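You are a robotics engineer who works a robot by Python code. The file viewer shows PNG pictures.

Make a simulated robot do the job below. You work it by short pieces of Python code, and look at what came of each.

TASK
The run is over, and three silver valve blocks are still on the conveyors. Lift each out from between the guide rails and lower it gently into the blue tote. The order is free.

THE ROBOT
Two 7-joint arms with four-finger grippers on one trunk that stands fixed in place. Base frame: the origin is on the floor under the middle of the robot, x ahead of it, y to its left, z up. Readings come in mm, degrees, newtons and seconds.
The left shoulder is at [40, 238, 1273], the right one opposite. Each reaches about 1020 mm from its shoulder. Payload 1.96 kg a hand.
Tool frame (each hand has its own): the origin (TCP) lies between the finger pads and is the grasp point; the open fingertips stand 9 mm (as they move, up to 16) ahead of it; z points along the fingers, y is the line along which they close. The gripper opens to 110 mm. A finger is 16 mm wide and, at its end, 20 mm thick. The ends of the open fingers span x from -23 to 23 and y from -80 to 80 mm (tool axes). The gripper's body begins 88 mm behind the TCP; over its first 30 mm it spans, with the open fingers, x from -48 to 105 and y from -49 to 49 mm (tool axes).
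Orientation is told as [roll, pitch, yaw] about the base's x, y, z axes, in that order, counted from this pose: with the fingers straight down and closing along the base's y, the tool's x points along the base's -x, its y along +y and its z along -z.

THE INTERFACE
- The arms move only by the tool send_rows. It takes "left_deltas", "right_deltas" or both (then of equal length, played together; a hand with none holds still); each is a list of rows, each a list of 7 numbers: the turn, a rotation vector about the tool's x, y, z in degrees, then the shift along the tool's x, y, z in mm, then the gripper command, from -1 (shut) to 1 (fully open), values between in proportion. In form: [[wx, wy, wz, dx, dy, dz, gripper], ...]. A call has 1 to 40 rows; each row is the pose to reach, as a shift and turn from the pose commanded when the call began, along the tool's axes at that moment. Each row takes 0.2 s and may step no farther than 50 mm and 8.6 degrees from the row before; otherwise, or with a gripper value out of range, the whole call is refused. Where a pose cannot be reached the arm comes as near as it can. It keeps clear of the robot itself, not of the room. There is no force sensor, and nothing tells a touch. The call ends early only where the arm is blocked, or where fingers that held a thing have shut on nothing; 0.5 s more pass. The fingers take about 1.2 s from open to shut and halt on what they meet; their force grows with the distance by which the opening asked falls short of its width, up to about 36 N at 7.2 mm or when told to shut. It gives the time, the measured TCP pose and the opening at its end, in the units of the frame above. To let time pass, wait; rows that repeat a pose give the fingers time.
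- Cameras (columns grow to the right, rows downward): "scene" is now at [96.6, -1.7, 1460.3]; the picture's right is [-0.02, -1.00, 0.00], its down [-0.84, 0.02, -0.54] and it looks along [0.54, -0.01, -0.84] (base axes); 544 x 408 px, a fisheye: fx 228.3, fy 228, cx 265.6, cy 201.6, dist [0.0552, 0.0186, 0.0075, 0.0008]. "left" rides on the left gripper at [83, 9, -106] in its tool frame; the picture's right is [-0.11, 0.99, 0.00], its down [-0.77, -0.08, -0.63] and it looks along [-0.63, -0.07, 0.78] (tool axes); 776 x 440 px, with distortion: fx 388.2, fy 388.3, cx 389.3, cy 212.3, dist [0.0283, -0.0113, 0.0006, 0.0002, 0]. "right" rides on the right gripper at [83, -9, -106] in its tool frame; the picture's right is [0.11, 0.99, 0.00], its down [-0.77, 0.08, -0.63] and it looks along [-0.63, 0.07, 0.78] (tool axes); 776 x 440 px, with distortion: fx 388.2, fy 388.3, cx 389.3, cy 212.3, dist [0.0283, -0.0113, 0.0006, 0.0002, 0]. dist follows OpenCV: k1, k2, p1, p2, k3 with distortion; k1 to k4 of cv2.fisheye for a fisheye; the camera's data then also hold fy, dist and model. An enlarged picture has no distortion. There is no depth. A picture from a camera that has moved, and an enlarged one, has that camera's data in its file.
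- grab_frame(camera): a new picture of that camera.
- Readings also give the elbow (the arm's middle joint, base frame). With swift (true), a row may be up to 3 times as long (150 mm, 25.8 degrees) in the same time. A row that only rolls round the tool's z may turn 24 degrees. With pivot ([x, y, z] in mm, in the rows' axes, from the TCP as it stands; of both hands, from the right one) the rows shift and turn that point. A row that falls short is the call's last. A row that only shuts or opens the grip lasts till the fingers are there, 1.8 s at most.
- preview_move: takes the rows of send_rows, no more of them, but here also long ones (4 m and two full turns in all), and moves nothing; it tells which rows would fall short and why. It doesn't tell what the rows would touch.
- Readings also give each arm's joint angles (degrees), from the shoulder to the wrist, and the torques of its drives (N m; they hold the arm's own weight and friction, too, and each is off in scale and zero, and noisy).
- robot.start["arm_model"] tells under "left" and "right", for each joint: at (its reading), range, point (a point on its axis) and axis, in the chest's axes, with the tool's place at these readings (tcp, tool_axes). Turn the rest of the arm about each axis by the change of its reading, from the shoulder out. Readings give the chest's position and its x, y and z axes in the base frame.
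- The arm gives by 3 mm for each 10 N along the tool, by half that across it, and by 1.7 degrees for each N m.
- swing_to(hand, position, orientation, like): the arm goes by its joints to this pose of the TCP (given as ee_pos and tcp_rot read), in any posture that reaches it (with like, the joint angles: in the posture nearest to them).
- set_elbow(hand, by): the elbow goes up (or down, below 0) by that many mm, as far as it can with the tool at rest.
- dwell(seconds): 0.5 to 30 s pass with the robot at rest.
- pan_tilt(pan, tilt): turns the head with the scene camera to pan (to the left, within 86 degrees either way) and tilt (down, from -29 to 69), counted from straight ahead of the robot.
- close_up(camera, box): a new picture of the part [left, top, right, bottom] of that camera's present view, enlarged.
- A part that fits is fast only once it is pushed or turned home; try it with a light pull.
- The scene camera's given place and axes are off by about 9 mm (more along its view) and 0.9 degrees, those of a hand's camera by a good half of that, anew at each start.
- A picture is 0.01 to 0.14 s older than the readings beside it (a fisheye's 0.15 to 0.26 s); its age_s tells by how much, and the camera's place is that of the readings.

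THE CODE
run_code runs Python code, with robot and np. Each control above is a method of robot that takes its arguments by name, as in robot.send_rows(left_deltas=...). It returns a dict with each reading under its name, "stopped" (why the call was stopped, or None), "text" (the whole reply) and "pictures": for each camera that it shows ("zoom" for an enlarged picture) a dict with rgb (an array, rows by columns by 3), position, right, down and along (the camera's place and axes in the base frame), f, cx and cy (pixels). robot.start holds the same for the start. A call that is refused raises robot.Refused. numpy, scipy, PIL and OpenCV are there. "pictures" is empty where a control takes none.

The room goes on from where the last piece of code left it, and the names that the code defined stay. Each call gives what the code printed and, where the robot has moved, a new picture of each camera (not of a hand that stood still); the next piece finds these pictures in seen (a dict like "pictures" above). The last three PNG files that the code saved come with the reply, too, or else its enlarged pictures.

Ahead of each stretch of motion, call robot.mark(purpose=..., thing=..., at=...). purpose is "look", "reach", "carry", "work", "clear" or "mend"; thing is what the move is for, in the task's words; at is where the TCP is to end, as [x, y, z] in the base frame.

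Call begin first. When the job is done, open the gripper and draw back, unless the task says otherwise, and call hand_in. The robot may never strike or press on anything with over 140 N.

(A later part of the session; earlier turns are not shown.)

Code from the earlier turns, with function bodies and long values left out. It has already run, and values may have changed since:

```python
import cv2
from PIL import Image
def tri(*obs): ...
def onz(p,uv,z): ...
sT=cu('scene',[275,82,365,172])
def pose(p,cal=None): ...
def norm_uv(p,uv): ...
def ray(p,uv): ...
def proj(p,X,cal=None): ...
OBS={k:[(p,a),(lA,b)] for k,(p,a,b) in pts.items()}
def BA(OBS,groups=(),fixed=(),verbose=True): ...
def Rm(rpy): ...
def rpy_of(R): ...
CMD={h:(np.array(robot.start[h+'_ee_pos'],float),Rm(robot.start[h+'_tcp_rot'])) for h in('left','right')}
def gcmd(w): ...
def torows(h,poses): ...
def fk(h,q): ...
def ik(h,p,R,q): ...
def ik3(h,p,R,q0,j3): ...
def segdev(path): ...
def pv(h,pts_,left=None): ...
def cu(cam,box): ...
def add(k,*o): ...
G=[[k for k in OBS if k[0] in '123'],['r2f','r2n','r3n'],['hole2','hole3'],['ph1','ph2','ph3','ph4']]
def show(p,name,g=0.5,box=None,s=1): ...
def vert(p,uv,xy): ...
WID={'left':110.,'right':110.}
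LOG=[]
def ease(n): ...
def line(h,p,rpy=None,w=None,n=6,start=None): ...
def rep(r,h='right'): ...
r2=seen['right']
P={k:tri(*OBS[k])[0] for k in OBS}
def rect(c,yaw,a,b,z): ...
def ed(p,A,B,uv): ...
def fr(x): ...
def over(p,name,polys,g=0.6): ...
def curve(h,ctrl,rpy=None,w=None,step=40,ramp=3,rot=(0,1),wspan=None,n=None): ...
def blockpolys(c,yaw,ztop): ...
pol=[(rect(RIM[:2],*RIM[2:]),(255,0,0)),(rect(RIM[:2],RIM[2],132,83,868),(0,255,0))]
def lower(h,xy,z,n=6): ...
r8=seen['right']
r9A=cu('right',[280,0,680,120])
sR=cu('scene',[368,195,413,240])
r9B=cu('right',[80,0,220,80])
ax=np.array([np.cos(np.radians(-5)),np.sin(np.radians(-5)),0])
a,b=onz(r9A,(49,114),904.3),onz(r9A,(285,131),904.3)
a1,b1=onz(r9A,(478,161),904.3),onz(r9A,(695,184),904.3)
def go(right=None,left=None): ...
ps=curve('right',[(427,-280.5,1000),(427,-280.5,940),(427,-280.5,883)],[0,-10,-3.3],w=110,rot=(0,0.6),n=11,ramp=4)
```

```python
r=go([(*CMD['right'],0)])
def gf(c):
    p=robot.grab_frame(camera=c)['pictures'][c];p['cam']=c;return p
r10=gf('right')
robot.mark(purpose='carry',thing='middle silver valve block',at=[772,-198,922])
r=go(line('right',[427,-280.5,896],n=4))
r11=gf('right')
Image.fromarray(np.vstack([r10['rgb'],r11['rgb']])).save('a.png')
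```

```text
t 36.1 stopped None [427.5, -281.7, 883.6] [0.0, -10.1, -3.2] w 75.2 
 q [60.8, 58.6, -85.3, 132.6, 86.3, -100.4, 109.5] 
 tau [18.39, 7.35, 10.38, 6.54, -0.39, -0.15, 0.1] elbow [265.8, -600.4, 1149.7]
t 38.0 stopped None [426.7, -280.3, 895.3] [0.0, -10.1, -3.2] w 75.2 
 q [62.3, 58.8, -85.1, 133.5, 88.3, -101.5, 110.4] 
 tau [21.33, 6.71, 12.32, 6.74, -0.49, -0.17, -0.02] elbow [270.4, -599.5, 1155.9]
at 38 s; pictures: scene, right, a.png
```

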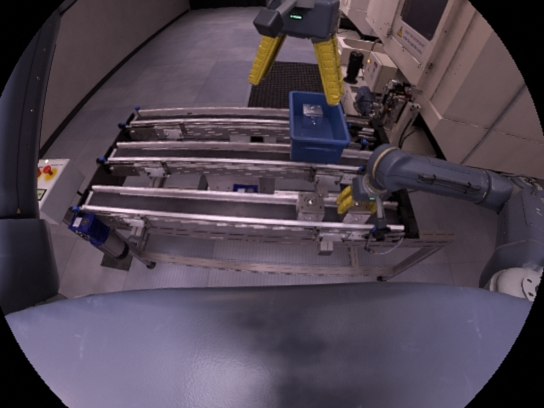

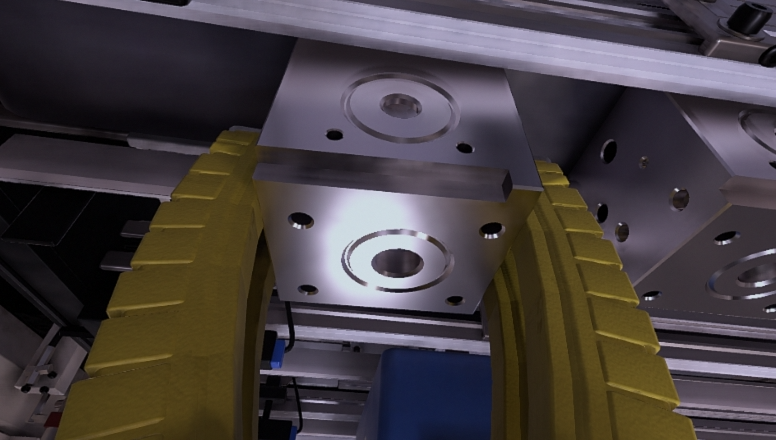

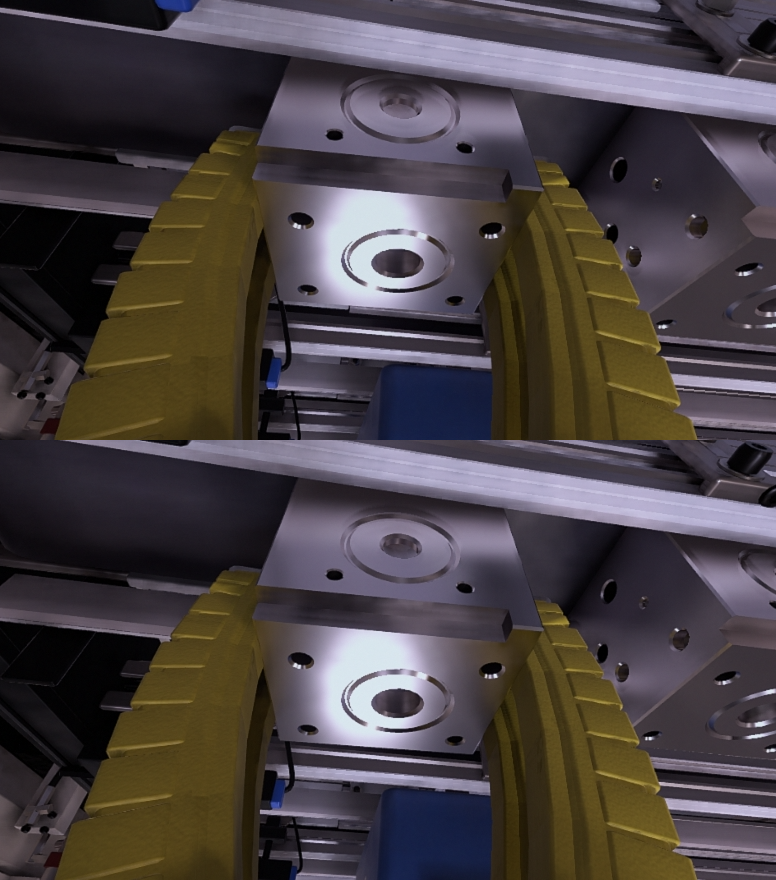

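```python
def slip(a,b,box=(290,195,510,310)):
    g=lambda p:cv2.Laplacian(cv2.GaussianBlur(np.log(cv2.cvtColor(p['rgb'],cv2.COLOR_RGB2GRAY).astype(np.float32)+8),(0,0),1.5),cv2.CV_32F)
    A=g(a)[box[1]:box[3],box[0]:box[2]];B=g(b)[box[1]-20:box[3]+20,box[0]-20:box[2]+20]
    m=cv2.matchTemplate(B,A,cv2.TM_CCOEFF_NORMED);_,v,_,l=cv2.minMaxLoc(m);return np.array(l)-20,v
r=go(line('right',[427,-280.5,945],n=6))
r12=gf('right');d,v=slip(r10,r12);print(d,v)
if not r['stopped'] and np.abs(d).max()<=1 and r['right_width']>73:
    ps=curve('right',[(440,-278,1000),(480,-268,1064),(680,-215,1066),(771.5,-198,1064),(771.5,-198,1043)],[0,-10,-4.9],step=32,ramp=3,rot=(0.1,0.9))
    r=go(ps)
    sM=cu('scene',[270,70,370,170]);r13=gf('right');print(slip(r10,r13))
    over(r13,'a.png',pol+blockpolys((854,-204.3),-4.9,942));over(sM,'b.png',pol+blockpolys(r['right_ee_pos'],-4.9,r['right_ee_pos'][2]+20))
```

```text
t 39.5 stopped None [428.0, -280.1, 945.0] [0.0, -10.1, -3.2] w 75.2 
 q [68.9, 59.7, -84.4, 136.4, 96.9, -105.5, 113.2] 
 tau [21.53, 5.95, 12.49, 5.28, -0.41, -0.1, 0.04] elbow [276.4, -604.4, 1184.2]
[0 0] 0.873609721660614
t 43.3 stopped None [771.7, -196.6, 1043.3] [0.0, -10.0, -4.8] w 75.2 
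 q [81.6, 24.4, -73.5, 67.4, 107.2, -112.0, 81.5] 
 tau [42.71, 1.28, 13.41, 4.8, -0.34, 0.1, 0.1] elbow [454.2, -391.6, 1221.7]
(array([0, 0]), 0.7563039064407349)
at 43 s; pictures: scene, right, a.png, b.png
```

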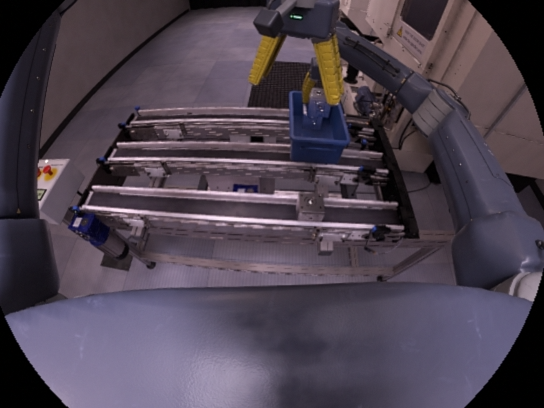

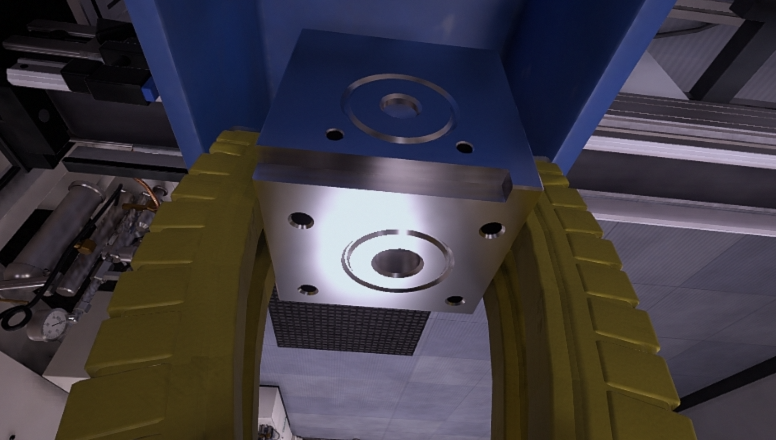

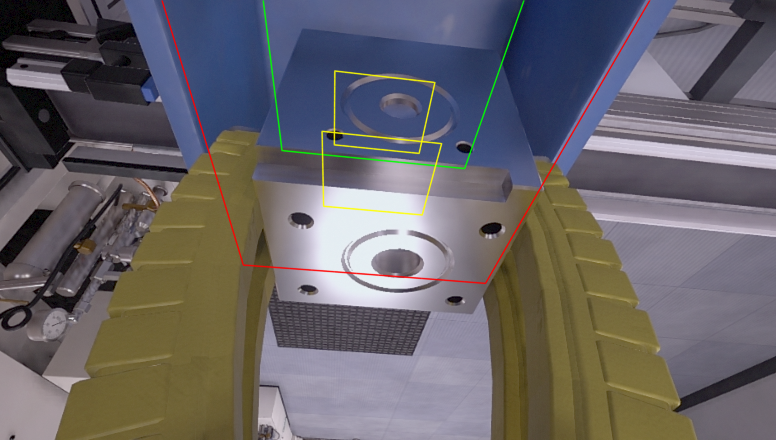

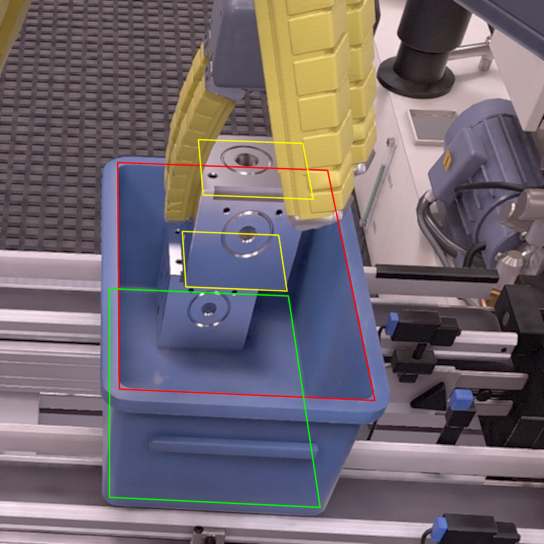

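```python
r=go(lower('right',(772.5,-198.5),919.5))
sJ=cu('scene',[280,85,360,165])
```

```text
t 45.9 stopped None [773.3, -197.9, 921.8] [-0.1, -9.9, -4.8] w 75.2 
 q [72.0, 22.8, -73.3, 63.1, 95.2, -100.5, 73.9] 
 tau [39.25, 2.0, 12.13, 6.24, -0.29, 0.29, 0.05] elbow [445.8, -381.9, 1154.8]
at 46 s; pictures: scene, right, 112_zoom.png
```

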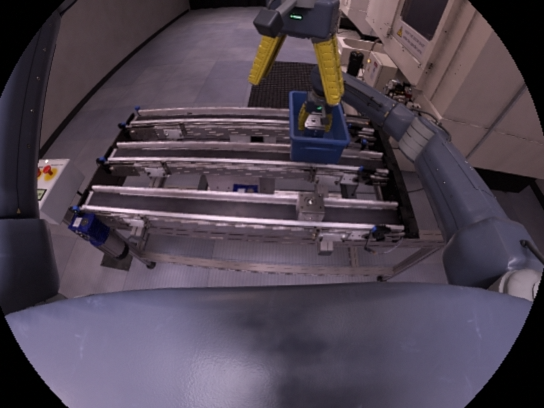

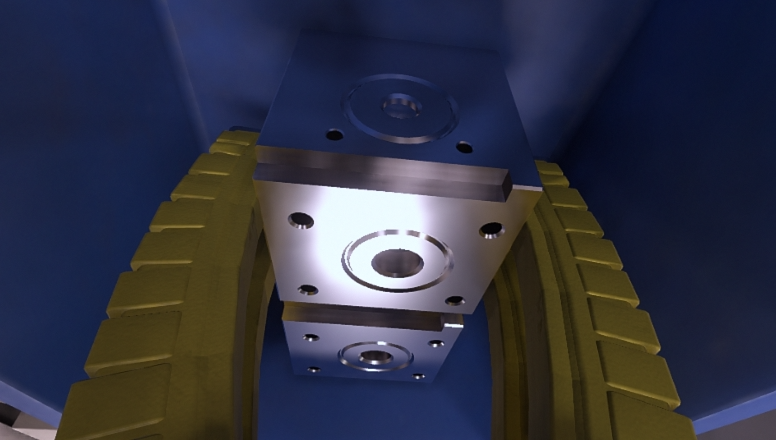

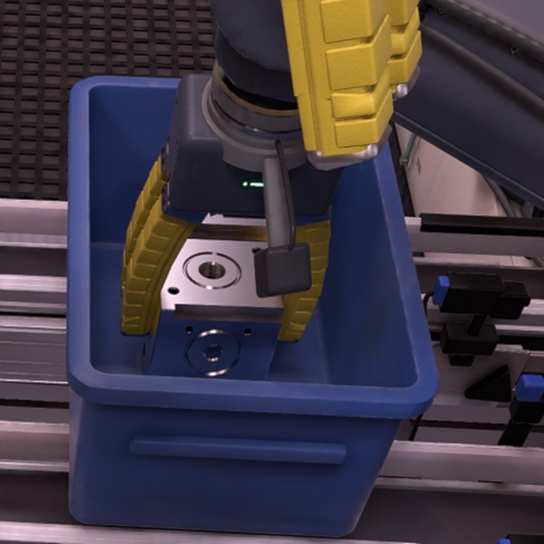

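```python
robot.mark(purpose='clear',thing='middle silver valve block',at=[765,-200,1010])
r=go([(*CMD['right'],92)])
r14=gf('right')
R=Rm([0,-10,-4.8]);q=np.array(r['left_joint angles'])
for p in [(440,-141,1020),(440,-141,884),(440,-141,1000),(520,-155,1064),(690,-191,1064),(690,-191,921)]:
    q,e,el=ik('left',np.array(p),R,q);print(p,q,round(e,1),el)
_=pv('left',[(440,-141,1020),(440,-141,884),(440,-141,1000)])
_=pv('right',[(765,-200,1010),(600,-170,1030),(520,-160,1000),(440,-141,940),(440,-141,884),(440,-141,935),(500,-170,980),(560,-190,1060),(690,-191,1064),(690,-191,921)])
```

```text
t 47.0 stopped None [772.6, -197.9, 920.3] [0.0, -10.0, -4.6] w 92.8 
 q [71.9, 22.7, -73.3, 63.0, 95.0, -100.2, 73.6] 
 tau [33.95, 1.52, 9.51, 5.31, -0.09, 0.08, 0.08] elbow [444.1, -382.8, 1150.9]
(440, -141, 1020) [ 100.1   -2.8 -104.2  107.8 -121.3   90.2 -100.2] 0.0 [ 474.1  185.1 1341.8]
(440, -141, 884) [  88.1   -5.  -113.9  102.9 -131.8   83.3  -95.2] 0.0 [ 476.6  170.  1244.7]
(440, -141, 1000) [  98.6   -3.2 -105.9  107.5 -122.7   88.9  -99.1] 0.0 [ 475.6  182.5 1329. ]
(520, -155, 1064) [ 103.4   -2.9 -103.2   93.9 -114.1   90.1 -115.2] 0.0 [ 469.2  184.1 1367. ]
(690, -191, 1064) [  98.7  -14.9 -106.6   48.2 -106.5   91.1 -149.7] 0.0 [ 455.1   94.1 1326.3]
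(690, -191, 921) [  85.9  -16.8 -110.    43.1 -110.7   81.4 -146.3] 0.0 [ 451.7   80.7 1231.7]
[(440, -141, 1020), (440, -141, 884), (440, -141, 1000)] 
   -> every row is in reach
[(765, -200, 1010), (600, -170, 1030), (520, -160, 1000), (440, -141, 940), (440, -141, 884), (440, -141, 935), (500, -170, 980), (560, -190, 1060), (690, -191, 1064), (690, -191, 921)] 
   -> every row is in reach
at 47 s; pictures: scene, right
```

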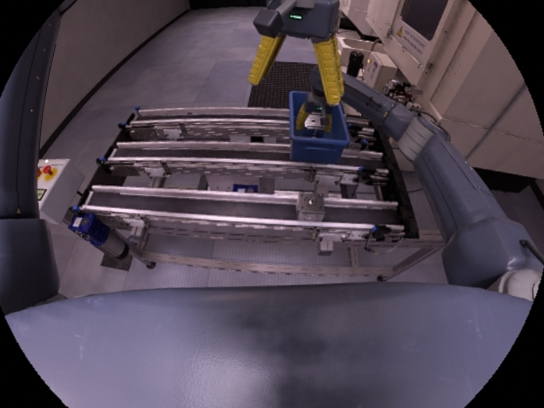

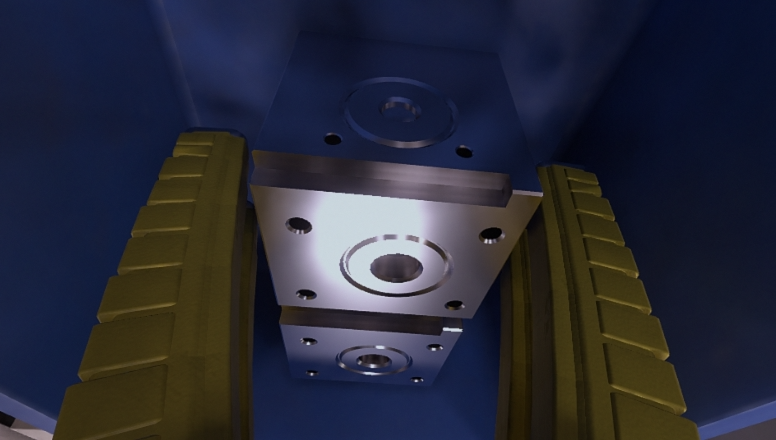

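```python
print('placed corners',onz(r14,(543,194),942),onz(r14,(251,183),942),onz(r14,(471,319),942),onz(r14,(277,304),942))
robot.mark(purpose='clear',thing='middle silver valve block',at=[660,-460,1070])
r=go(curve('right',[(772.5,-198.5,970),(770,-201,1055),(660,-460,1070)],step=42,ramp=3))
robot.mark(purpose='reach',thing='left silver valve block',at=[440,-141,884])
r=go(left=curve('left',[(440,-141,1060),(440,-141,945)],[0,-10,-4.7],step=44,ramp=3,rot=(0,0.85)))
```

```text
placed corners [ 741.9 -157.2  942. ] [ 741.5 -232.4  942. ] [ 813.6 -162.4  942. ] [ 806.1 -237.8  942. ]
t 50.1 stopped None [659.8, -459.4, 1069.5] [0.0, -10.0, -4.6] w 92.8 
 q [79.1, 56.3, -69.5, 86.6, 114.9, -113.2, 69.7] 
 tau [26.43, 3.1, 11.55, 2.76, 0.03, -0.1, 0.09] elbow [311.3, -589.5, 1231.6]
t 52.9 stopped None [439.0, -138.8, 945.0] [0.0, -9.9, -4.9] w 110.0 
 q [93.2, -3.8, -109.5, 106.3, -127.7, 86.8, -97.1] 
 tau [28.65, 0.97, 10.44, -0.13, -0.27, -0.11, 0.11] elbow [480.4, 179.2, 1286.2]
at 53 s; pictures: scene, right, left
```

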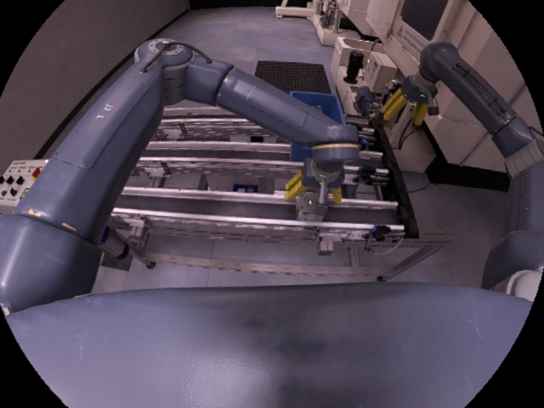

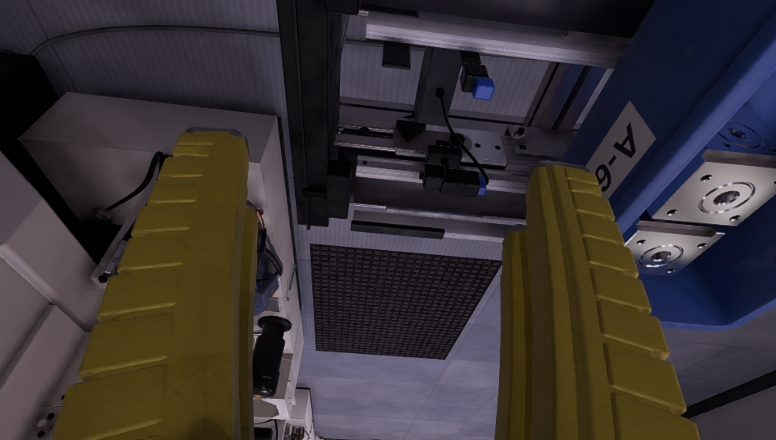

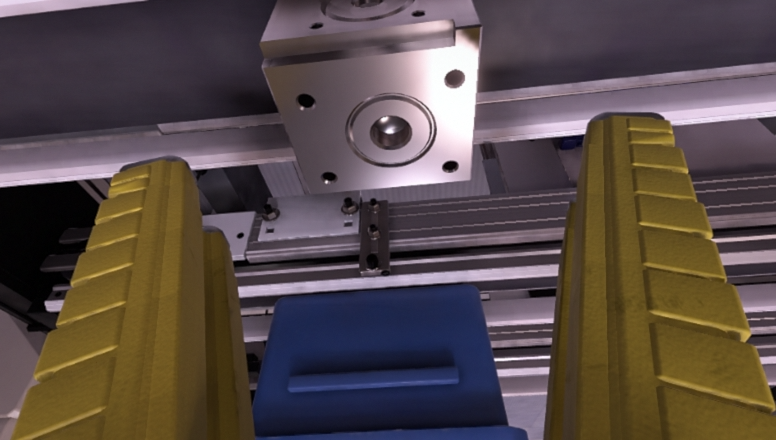

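```python
l1=seen['left'];l1['cam']='left'
M={'1NR':(305,102),'1NL':(455,79),'1FR':(328.5,177.5),'1FL':(451,167),'1cFR':(310,194),'1cFL':(471,181),'ph1':(240,235.5),'hole2':(61,294)}
for k,uv in M.items(): print(k,P[k],onz(l1,uv,P[k][2]),proj(l1,P[k]),uv)
for k,uv in M.items():
    if k!='hole2': add(k,(l1,uv))
BA(OBS,G,verbose=False)
P={k:tri(*OBS[k])[0] for k in OBS}
for k in M: print(k,*tri(*OBS[k]))
C=[onz(l1,uv,P['1NR'][2]) for uv in ((481,26),(262,68),(310,194),(471,181))];print(np.array(C))
```

```text
1NR [ 423.5 -165.3  904.3] [ 425.2 -165.7  904.3] [304.4  98. ] (305, 102)
1NL [ 424.9 -110.5  904.6] [ 426.8 -109.2  904.6] [450.9  74.8] (455, 79)
1FR [ 462.4 -168.6  905. ] [ 464.2 -168.8  905. ] [327.8 174.6] (328.5, 177.5)
1FL [ 466.8 -114.9  905.7] [ 468.7 -113.7  905.7] [448.  164.3] (451, 167)
1cFR [ 471.  -181.1  905. ] [ 472.7 -180.6  905. ] [307.8 191.7] (310, 194)
1cFL [ 477.  -106.5  905.4] [ 479.6 -105.2  905.4] [467.8 177.5] (471, 181)
ph1 [ 608.9 -310.   804.2] [ 610.3 -310.8  804.2] [240.1 234.5] (240, 235.5)
hole2 [ 596.7 -461.7  851.9] [ 600.  -463.   851.9] [ 59.3 292. ] (61, 294)
{'scene': array([-4.2,  6.2, -7.7,  0. ,  0.1, -0.2]), 'left': array([ 0.4,  0.8,  6.5, -0.2,  0.3, -0. ]), 'right': array([ 0.4,  0.8, -5.1,  0.3,  0.3, -0.3])}
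1NR [ 422.3 -165.8  905.7] [0.4, 0.0, 0.3]
1NL [ 423.5 -110.9  906.5] [0.2, 0.3, 0.1]
1FR [ 461.  -169.   906.2] [0.5, 0.3, 0.3, 0.3]
1FL [ 465.3 -115.2  907. ] [0.1, 0.2, 0.3]
1cFR [ 469.8 -181.3  906. ] [0.1, 0.3, 0.4, 0.4]
1cFL [ 475.3 -106.9  907.1] [0.7, 0.6, 0.1]
ph1 [ 607.5 -309.9  805.5] [0.7, 0.4, 0.4, 0.2, 0.3]
hole2 [ 595.9 -461.3  853. ] [0.6, 0.1, 0.3, 0.9]
[[ 407.1 -101.5  905.7]
 [ 406.8 -175.9  905.7]
 [ 469.7 -181.   905.7]
 [ 476.7 -106.6  905.7]]
at 53 s; pictures: none, as the robot has not moved
```

```python
r=go(left=line('left',[439.5,-142,884.5],[0,-10,-4.6],n=5))
l2=gf('left')
C=[proj(l2,P[k]) for k in ('1NR','1NL','1FR','1FL')];print(np.array(C))
```

```text
t 54.2 stopped None [438.5, -141.5, 884.4] [0.0, -9.9, -4.9] w 110.0 
 q [88.0, -5.0, -113.9, 103.1, -131.9, 83.3, -95.1] 
 tau [27.12, -0.38, 9.72, 0.85, -0.33, -0.06, 0.14] elbow [477.1, 166.6, 1243.5]
[[285.6 232.3]
 [492.  209.6]
 [319.7 302.4]
 [477.9 293.4]]
at 54 s; pictures: scene, left
```

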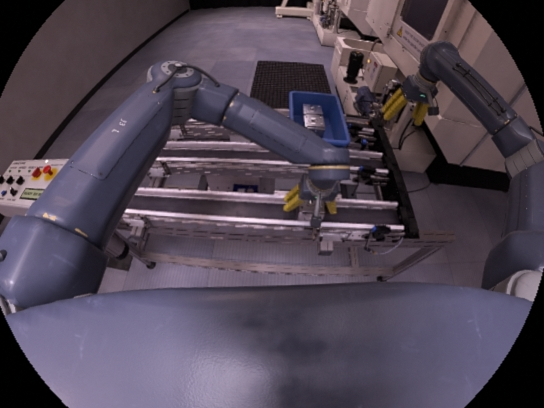

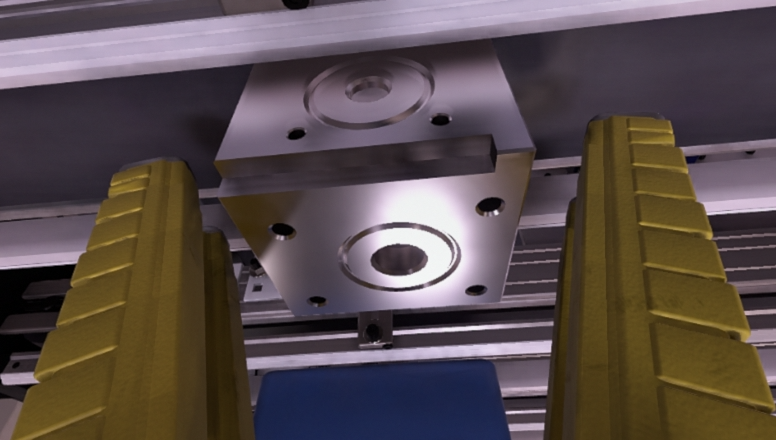

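```python
r=go(left=[(*CMD['left'],0)]);zg=r['left_ee_pos'][2]
l3=gf('left')
robot.mark(purpose='carry',thing='left silver valve block',at=[692,-191,922])
p0,R=CMD['left']
r=go(left=[(p0+np.array([0,0,d]),R,0) for d in (2,5,9,15,23,33,43,52,58,60)])
l4=gf('left');print(slip(l3,l4))
sN=cu('scene',[280,85,360,165])
over(sN,'a.png',pol+blockpolys((854,-204.3),-4.9,942)+blockpolys((774,-197.7),-4.9,942))
```

```text
t 56.2 stopped None [438.7, -142.6, 882.7] [-0.1, -9.8, -4.9] w 75.0 
 q [87.9, -5.0, -113.9, 103.0, -131.9, 83.2, -95.1] 
 tau [30.72, -1.19, 11.31, 0.92, -0.46, 0.31, 0.18] elbow [477.1, 166.6, 1243.5]
t 59.4 stopped None [440.2, -141.1, 943.6] [-0.1, -9.8, -4.9] w 75.0 
 q [92.9, -3.8, -109.2, 106.2, -128.1, 87.1, -97.3] 
 tau [31.18, 0.86, 13.76, 0.39, -0.62, -0.03, 0.13] elbow [479.4, 179.4, 1284.1]
(array([0, 0]), 0.9500312209129333)
at 59 s; pictures: scene, left, a.png
```

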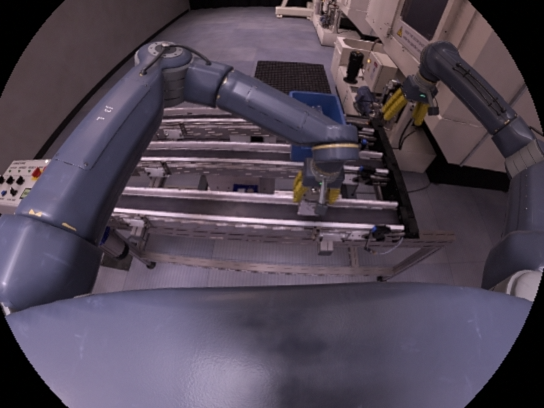

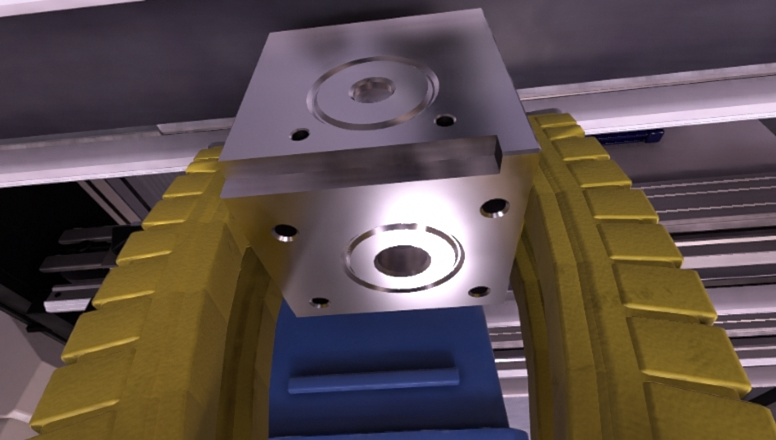

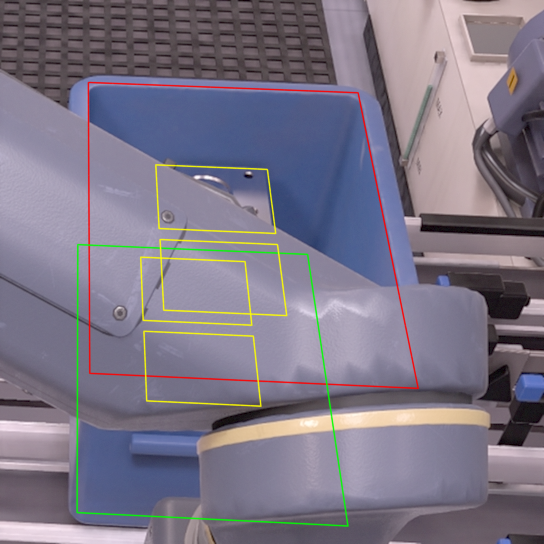

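```python
ps=curve('left',[(448,-143.5,1000),(485,-151,1064),(620,-178,1066),(691.5,-191.5,1064),(691.5,-191.5,1047)],[0,-10,-4.7],step=32,ramp=3)
r=go(left=ps)
l5=gf('left');print(slip(l3,l5))
sO=cu('scene',[270,80,370,180]);r15=gf('right')
pp=pol+blockpolys((854,-204.3),-4.9,942)+blockpolys((774,-197.7),-4.9,942)
over(l5,'a.png',pp);over(sO,'b.png',pol+blockpolys(r['left_ee_pos'],-4.9,r['left_ee_pos'][2]+22));over(r15,'c.png',pp+blockpolys(r['left_ee_pos'],-4.9,942))
```

```text
t 62.7 stopped None [690.8, -192.5, 1046.2] [-0.1, -9.9, -4.9] w 75.0 
 q [97.1, -14.8, -106.8, 48.4, -107.3, 89.9, -148.9] 
 tau [40.99, 2.79, 10.08, -3.9, -0.37, -0.39, 0.02] elbow [456.8, 95.4, 1316.2]
(array([0, 0]), 0.9027519822120667)
at 63 s; pictures: scene, left, a.png, b.png, c.png
```

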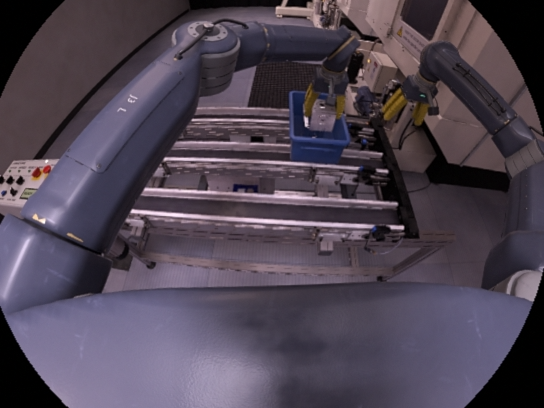

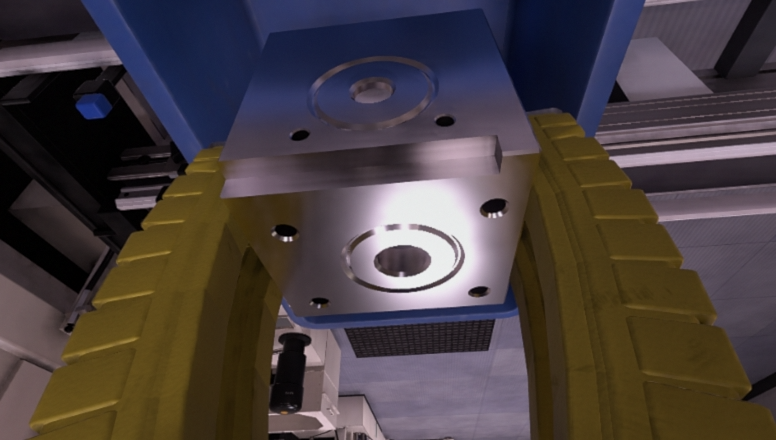

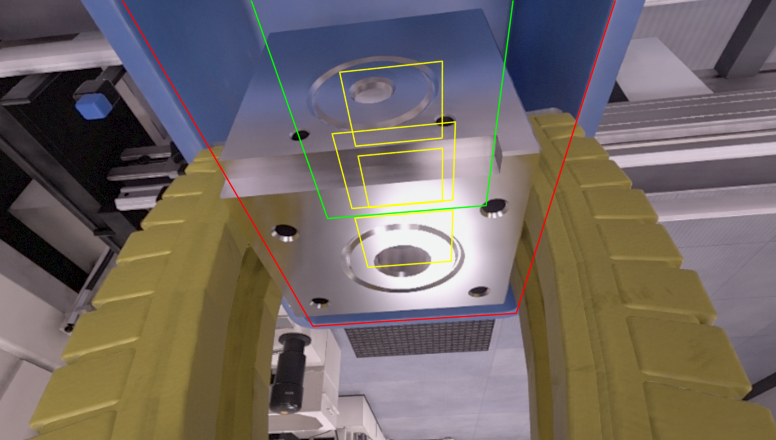

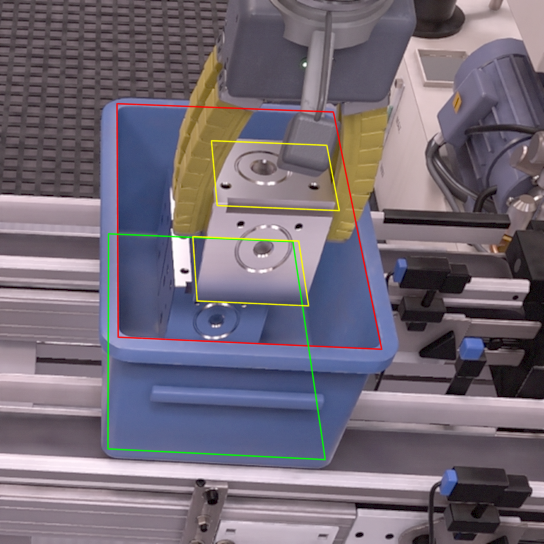

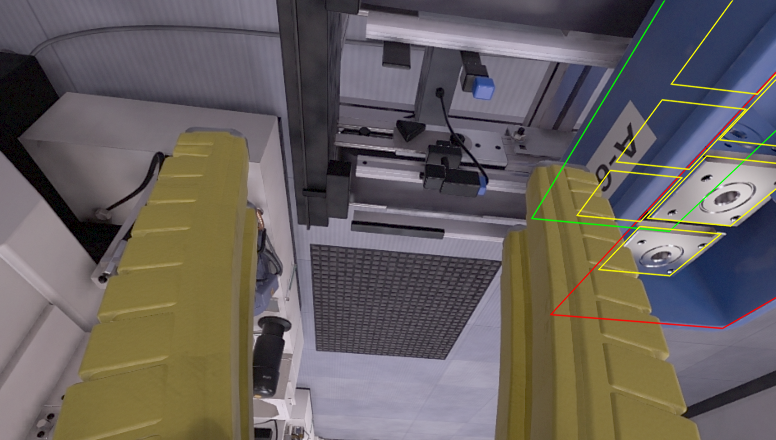

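```python
r=go(left=lower('left',(691.5,-191),919))
sP=cu('scene',[270,80,370,180])
```

```text
t 65.3 stopped None [690.8, -191.5, 921.7] [-0.1, -9.9, -4.9] w 75.0 
 q [86.1, -16.8, -110.4, 43.1, -109.9, 81.1, -146.4] 
 tau [34.65, -1.97, 7.13, -2.76, -0.35, -0.6, 0.02] elbow [453.5, 83.0, 1233.4]
at 65 s; pictures: scene, left, 145_zoom.png
```

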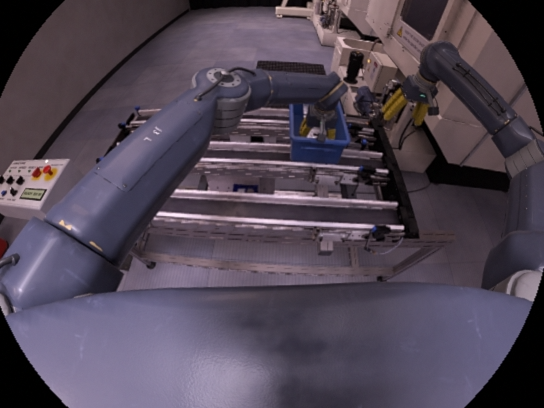

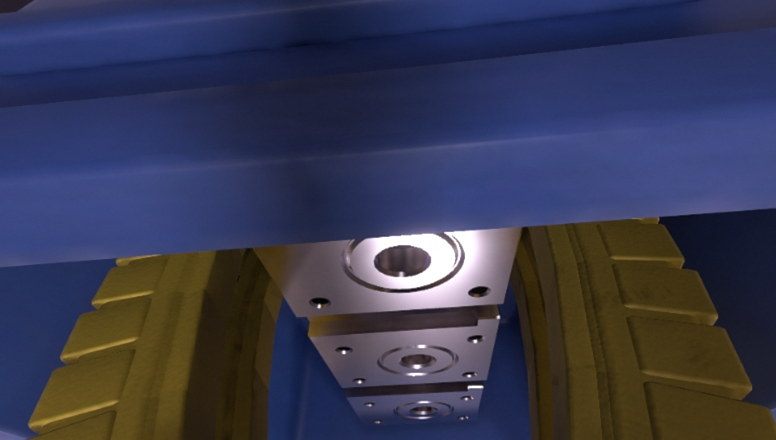

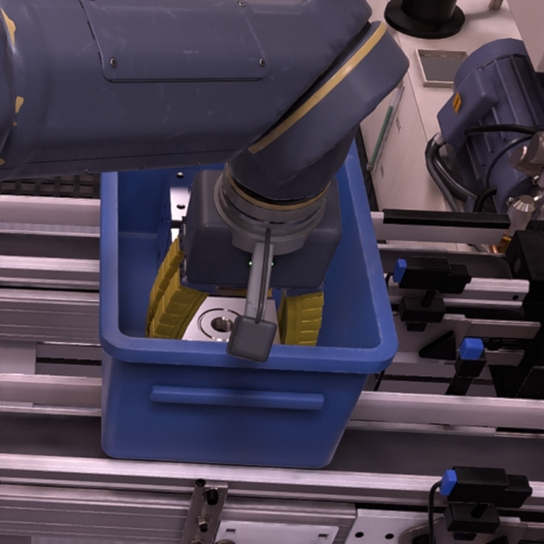

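```python
robot.mark(purpose='clear',thing='left silver valve block',at=[600,-50,1120])
r=go(left=[(*CMD['left'],92)])
if r['left_width']>88:
    r=go(left=curve('left',[(691.5,-191,975),(691,-190,1070),(600,-50,1120)],step=40,ramp=3))
sQ=cu('scene',[275,82,365,172]);sW=cu('scene',[70,80,440,290])
Image.fromarray(np.hstack([sT['rgb'],sQ['rgb']])).save('a.png');show(sW,'b.png',0.8,s=2)
```

```text
t 66.3 stopped None [691.0, -190.7, 918.4] [-0.1, -9.9, -4.9] w 93.0 
 q [85.8, -16.9, -110.5, 42.9, -110.0, 80.8, -146.4] 
 tau [33.78, -0.73, 6.63, -1.71, -0.23, -0.21, 0.11] elbow [450.1, 78.8, 1232.1]
t 69.0 stopped None [599.5, -49.7, 1121.1] [-0.2, -10.0, -4.9] w 93.0 
 q [107.5, 9.7, -103.5, 92.2, -109.8, 91.4, -131.2] 
 tau [31.59, 2.2, 10.29, -2.94, -0.18, -0.04, 0.06] elbow [461.9, 279.4, 1399.5]
at 69 s; pictures: scene, left, a.png, b.png
```

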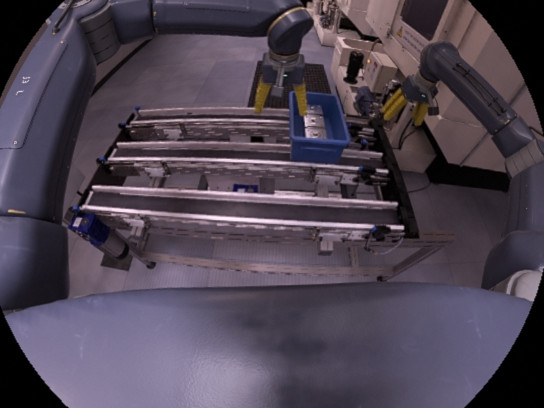

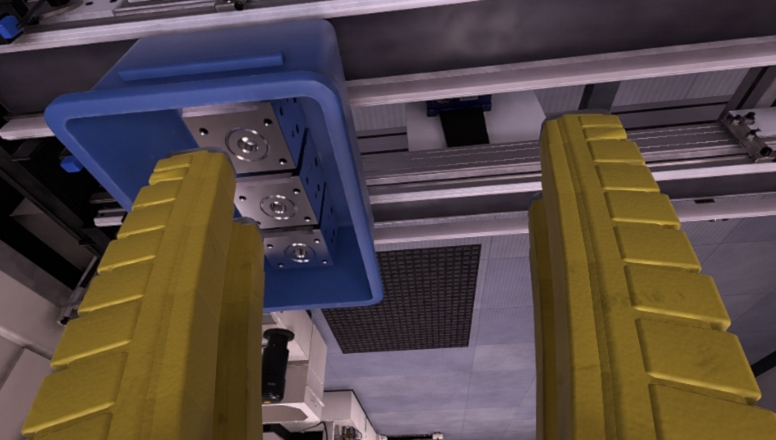

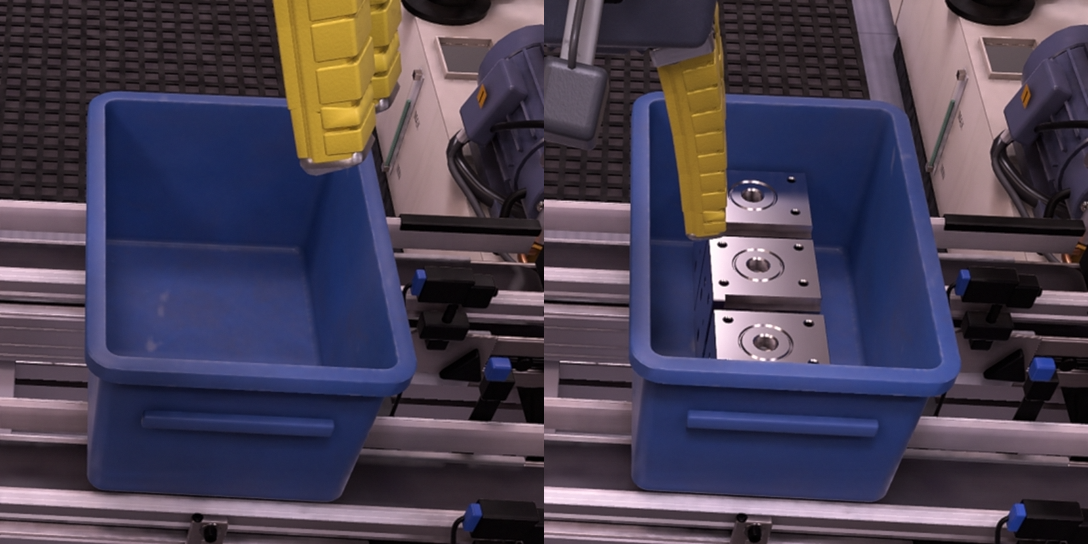

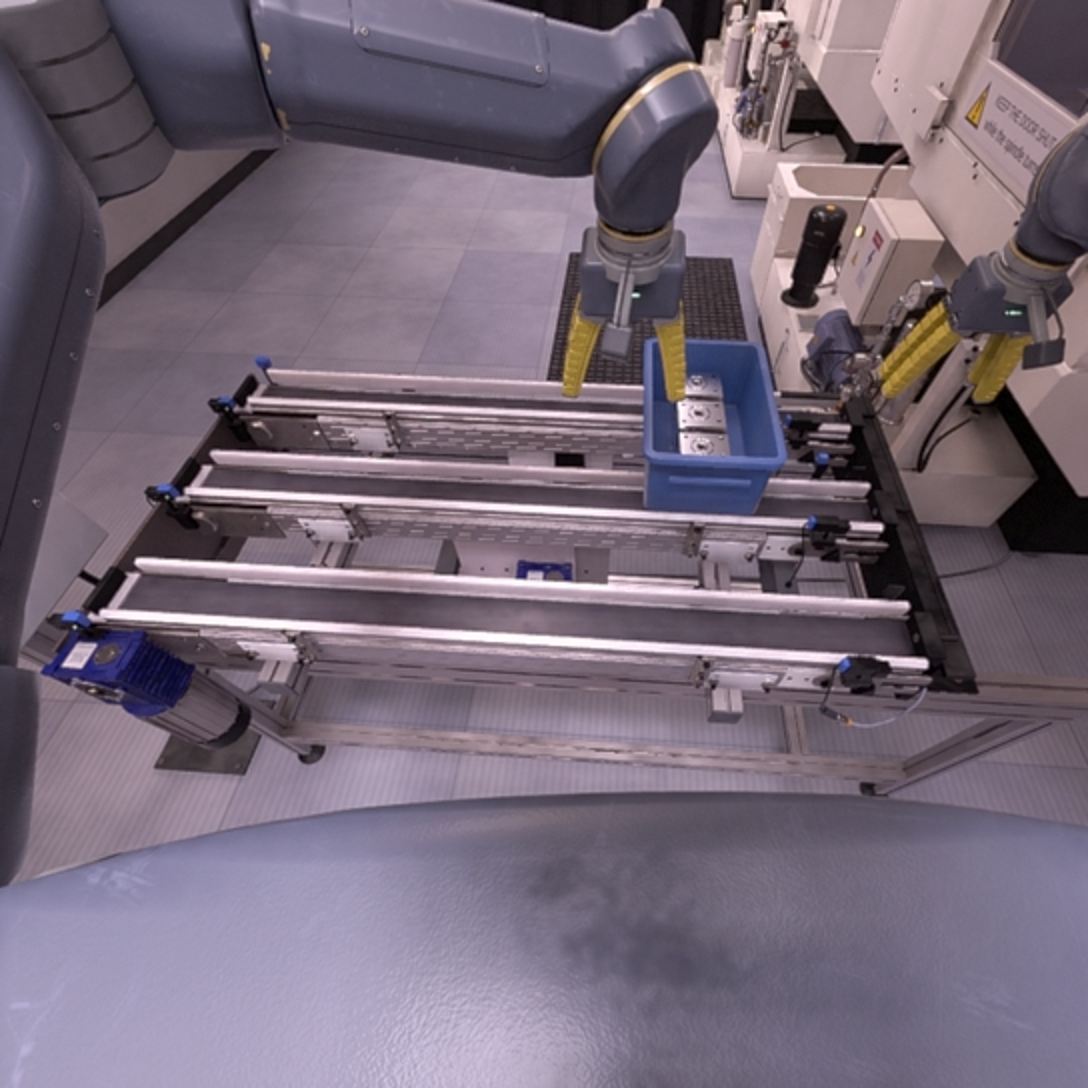

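Request:
hand_in()

```text
Handed in.
```

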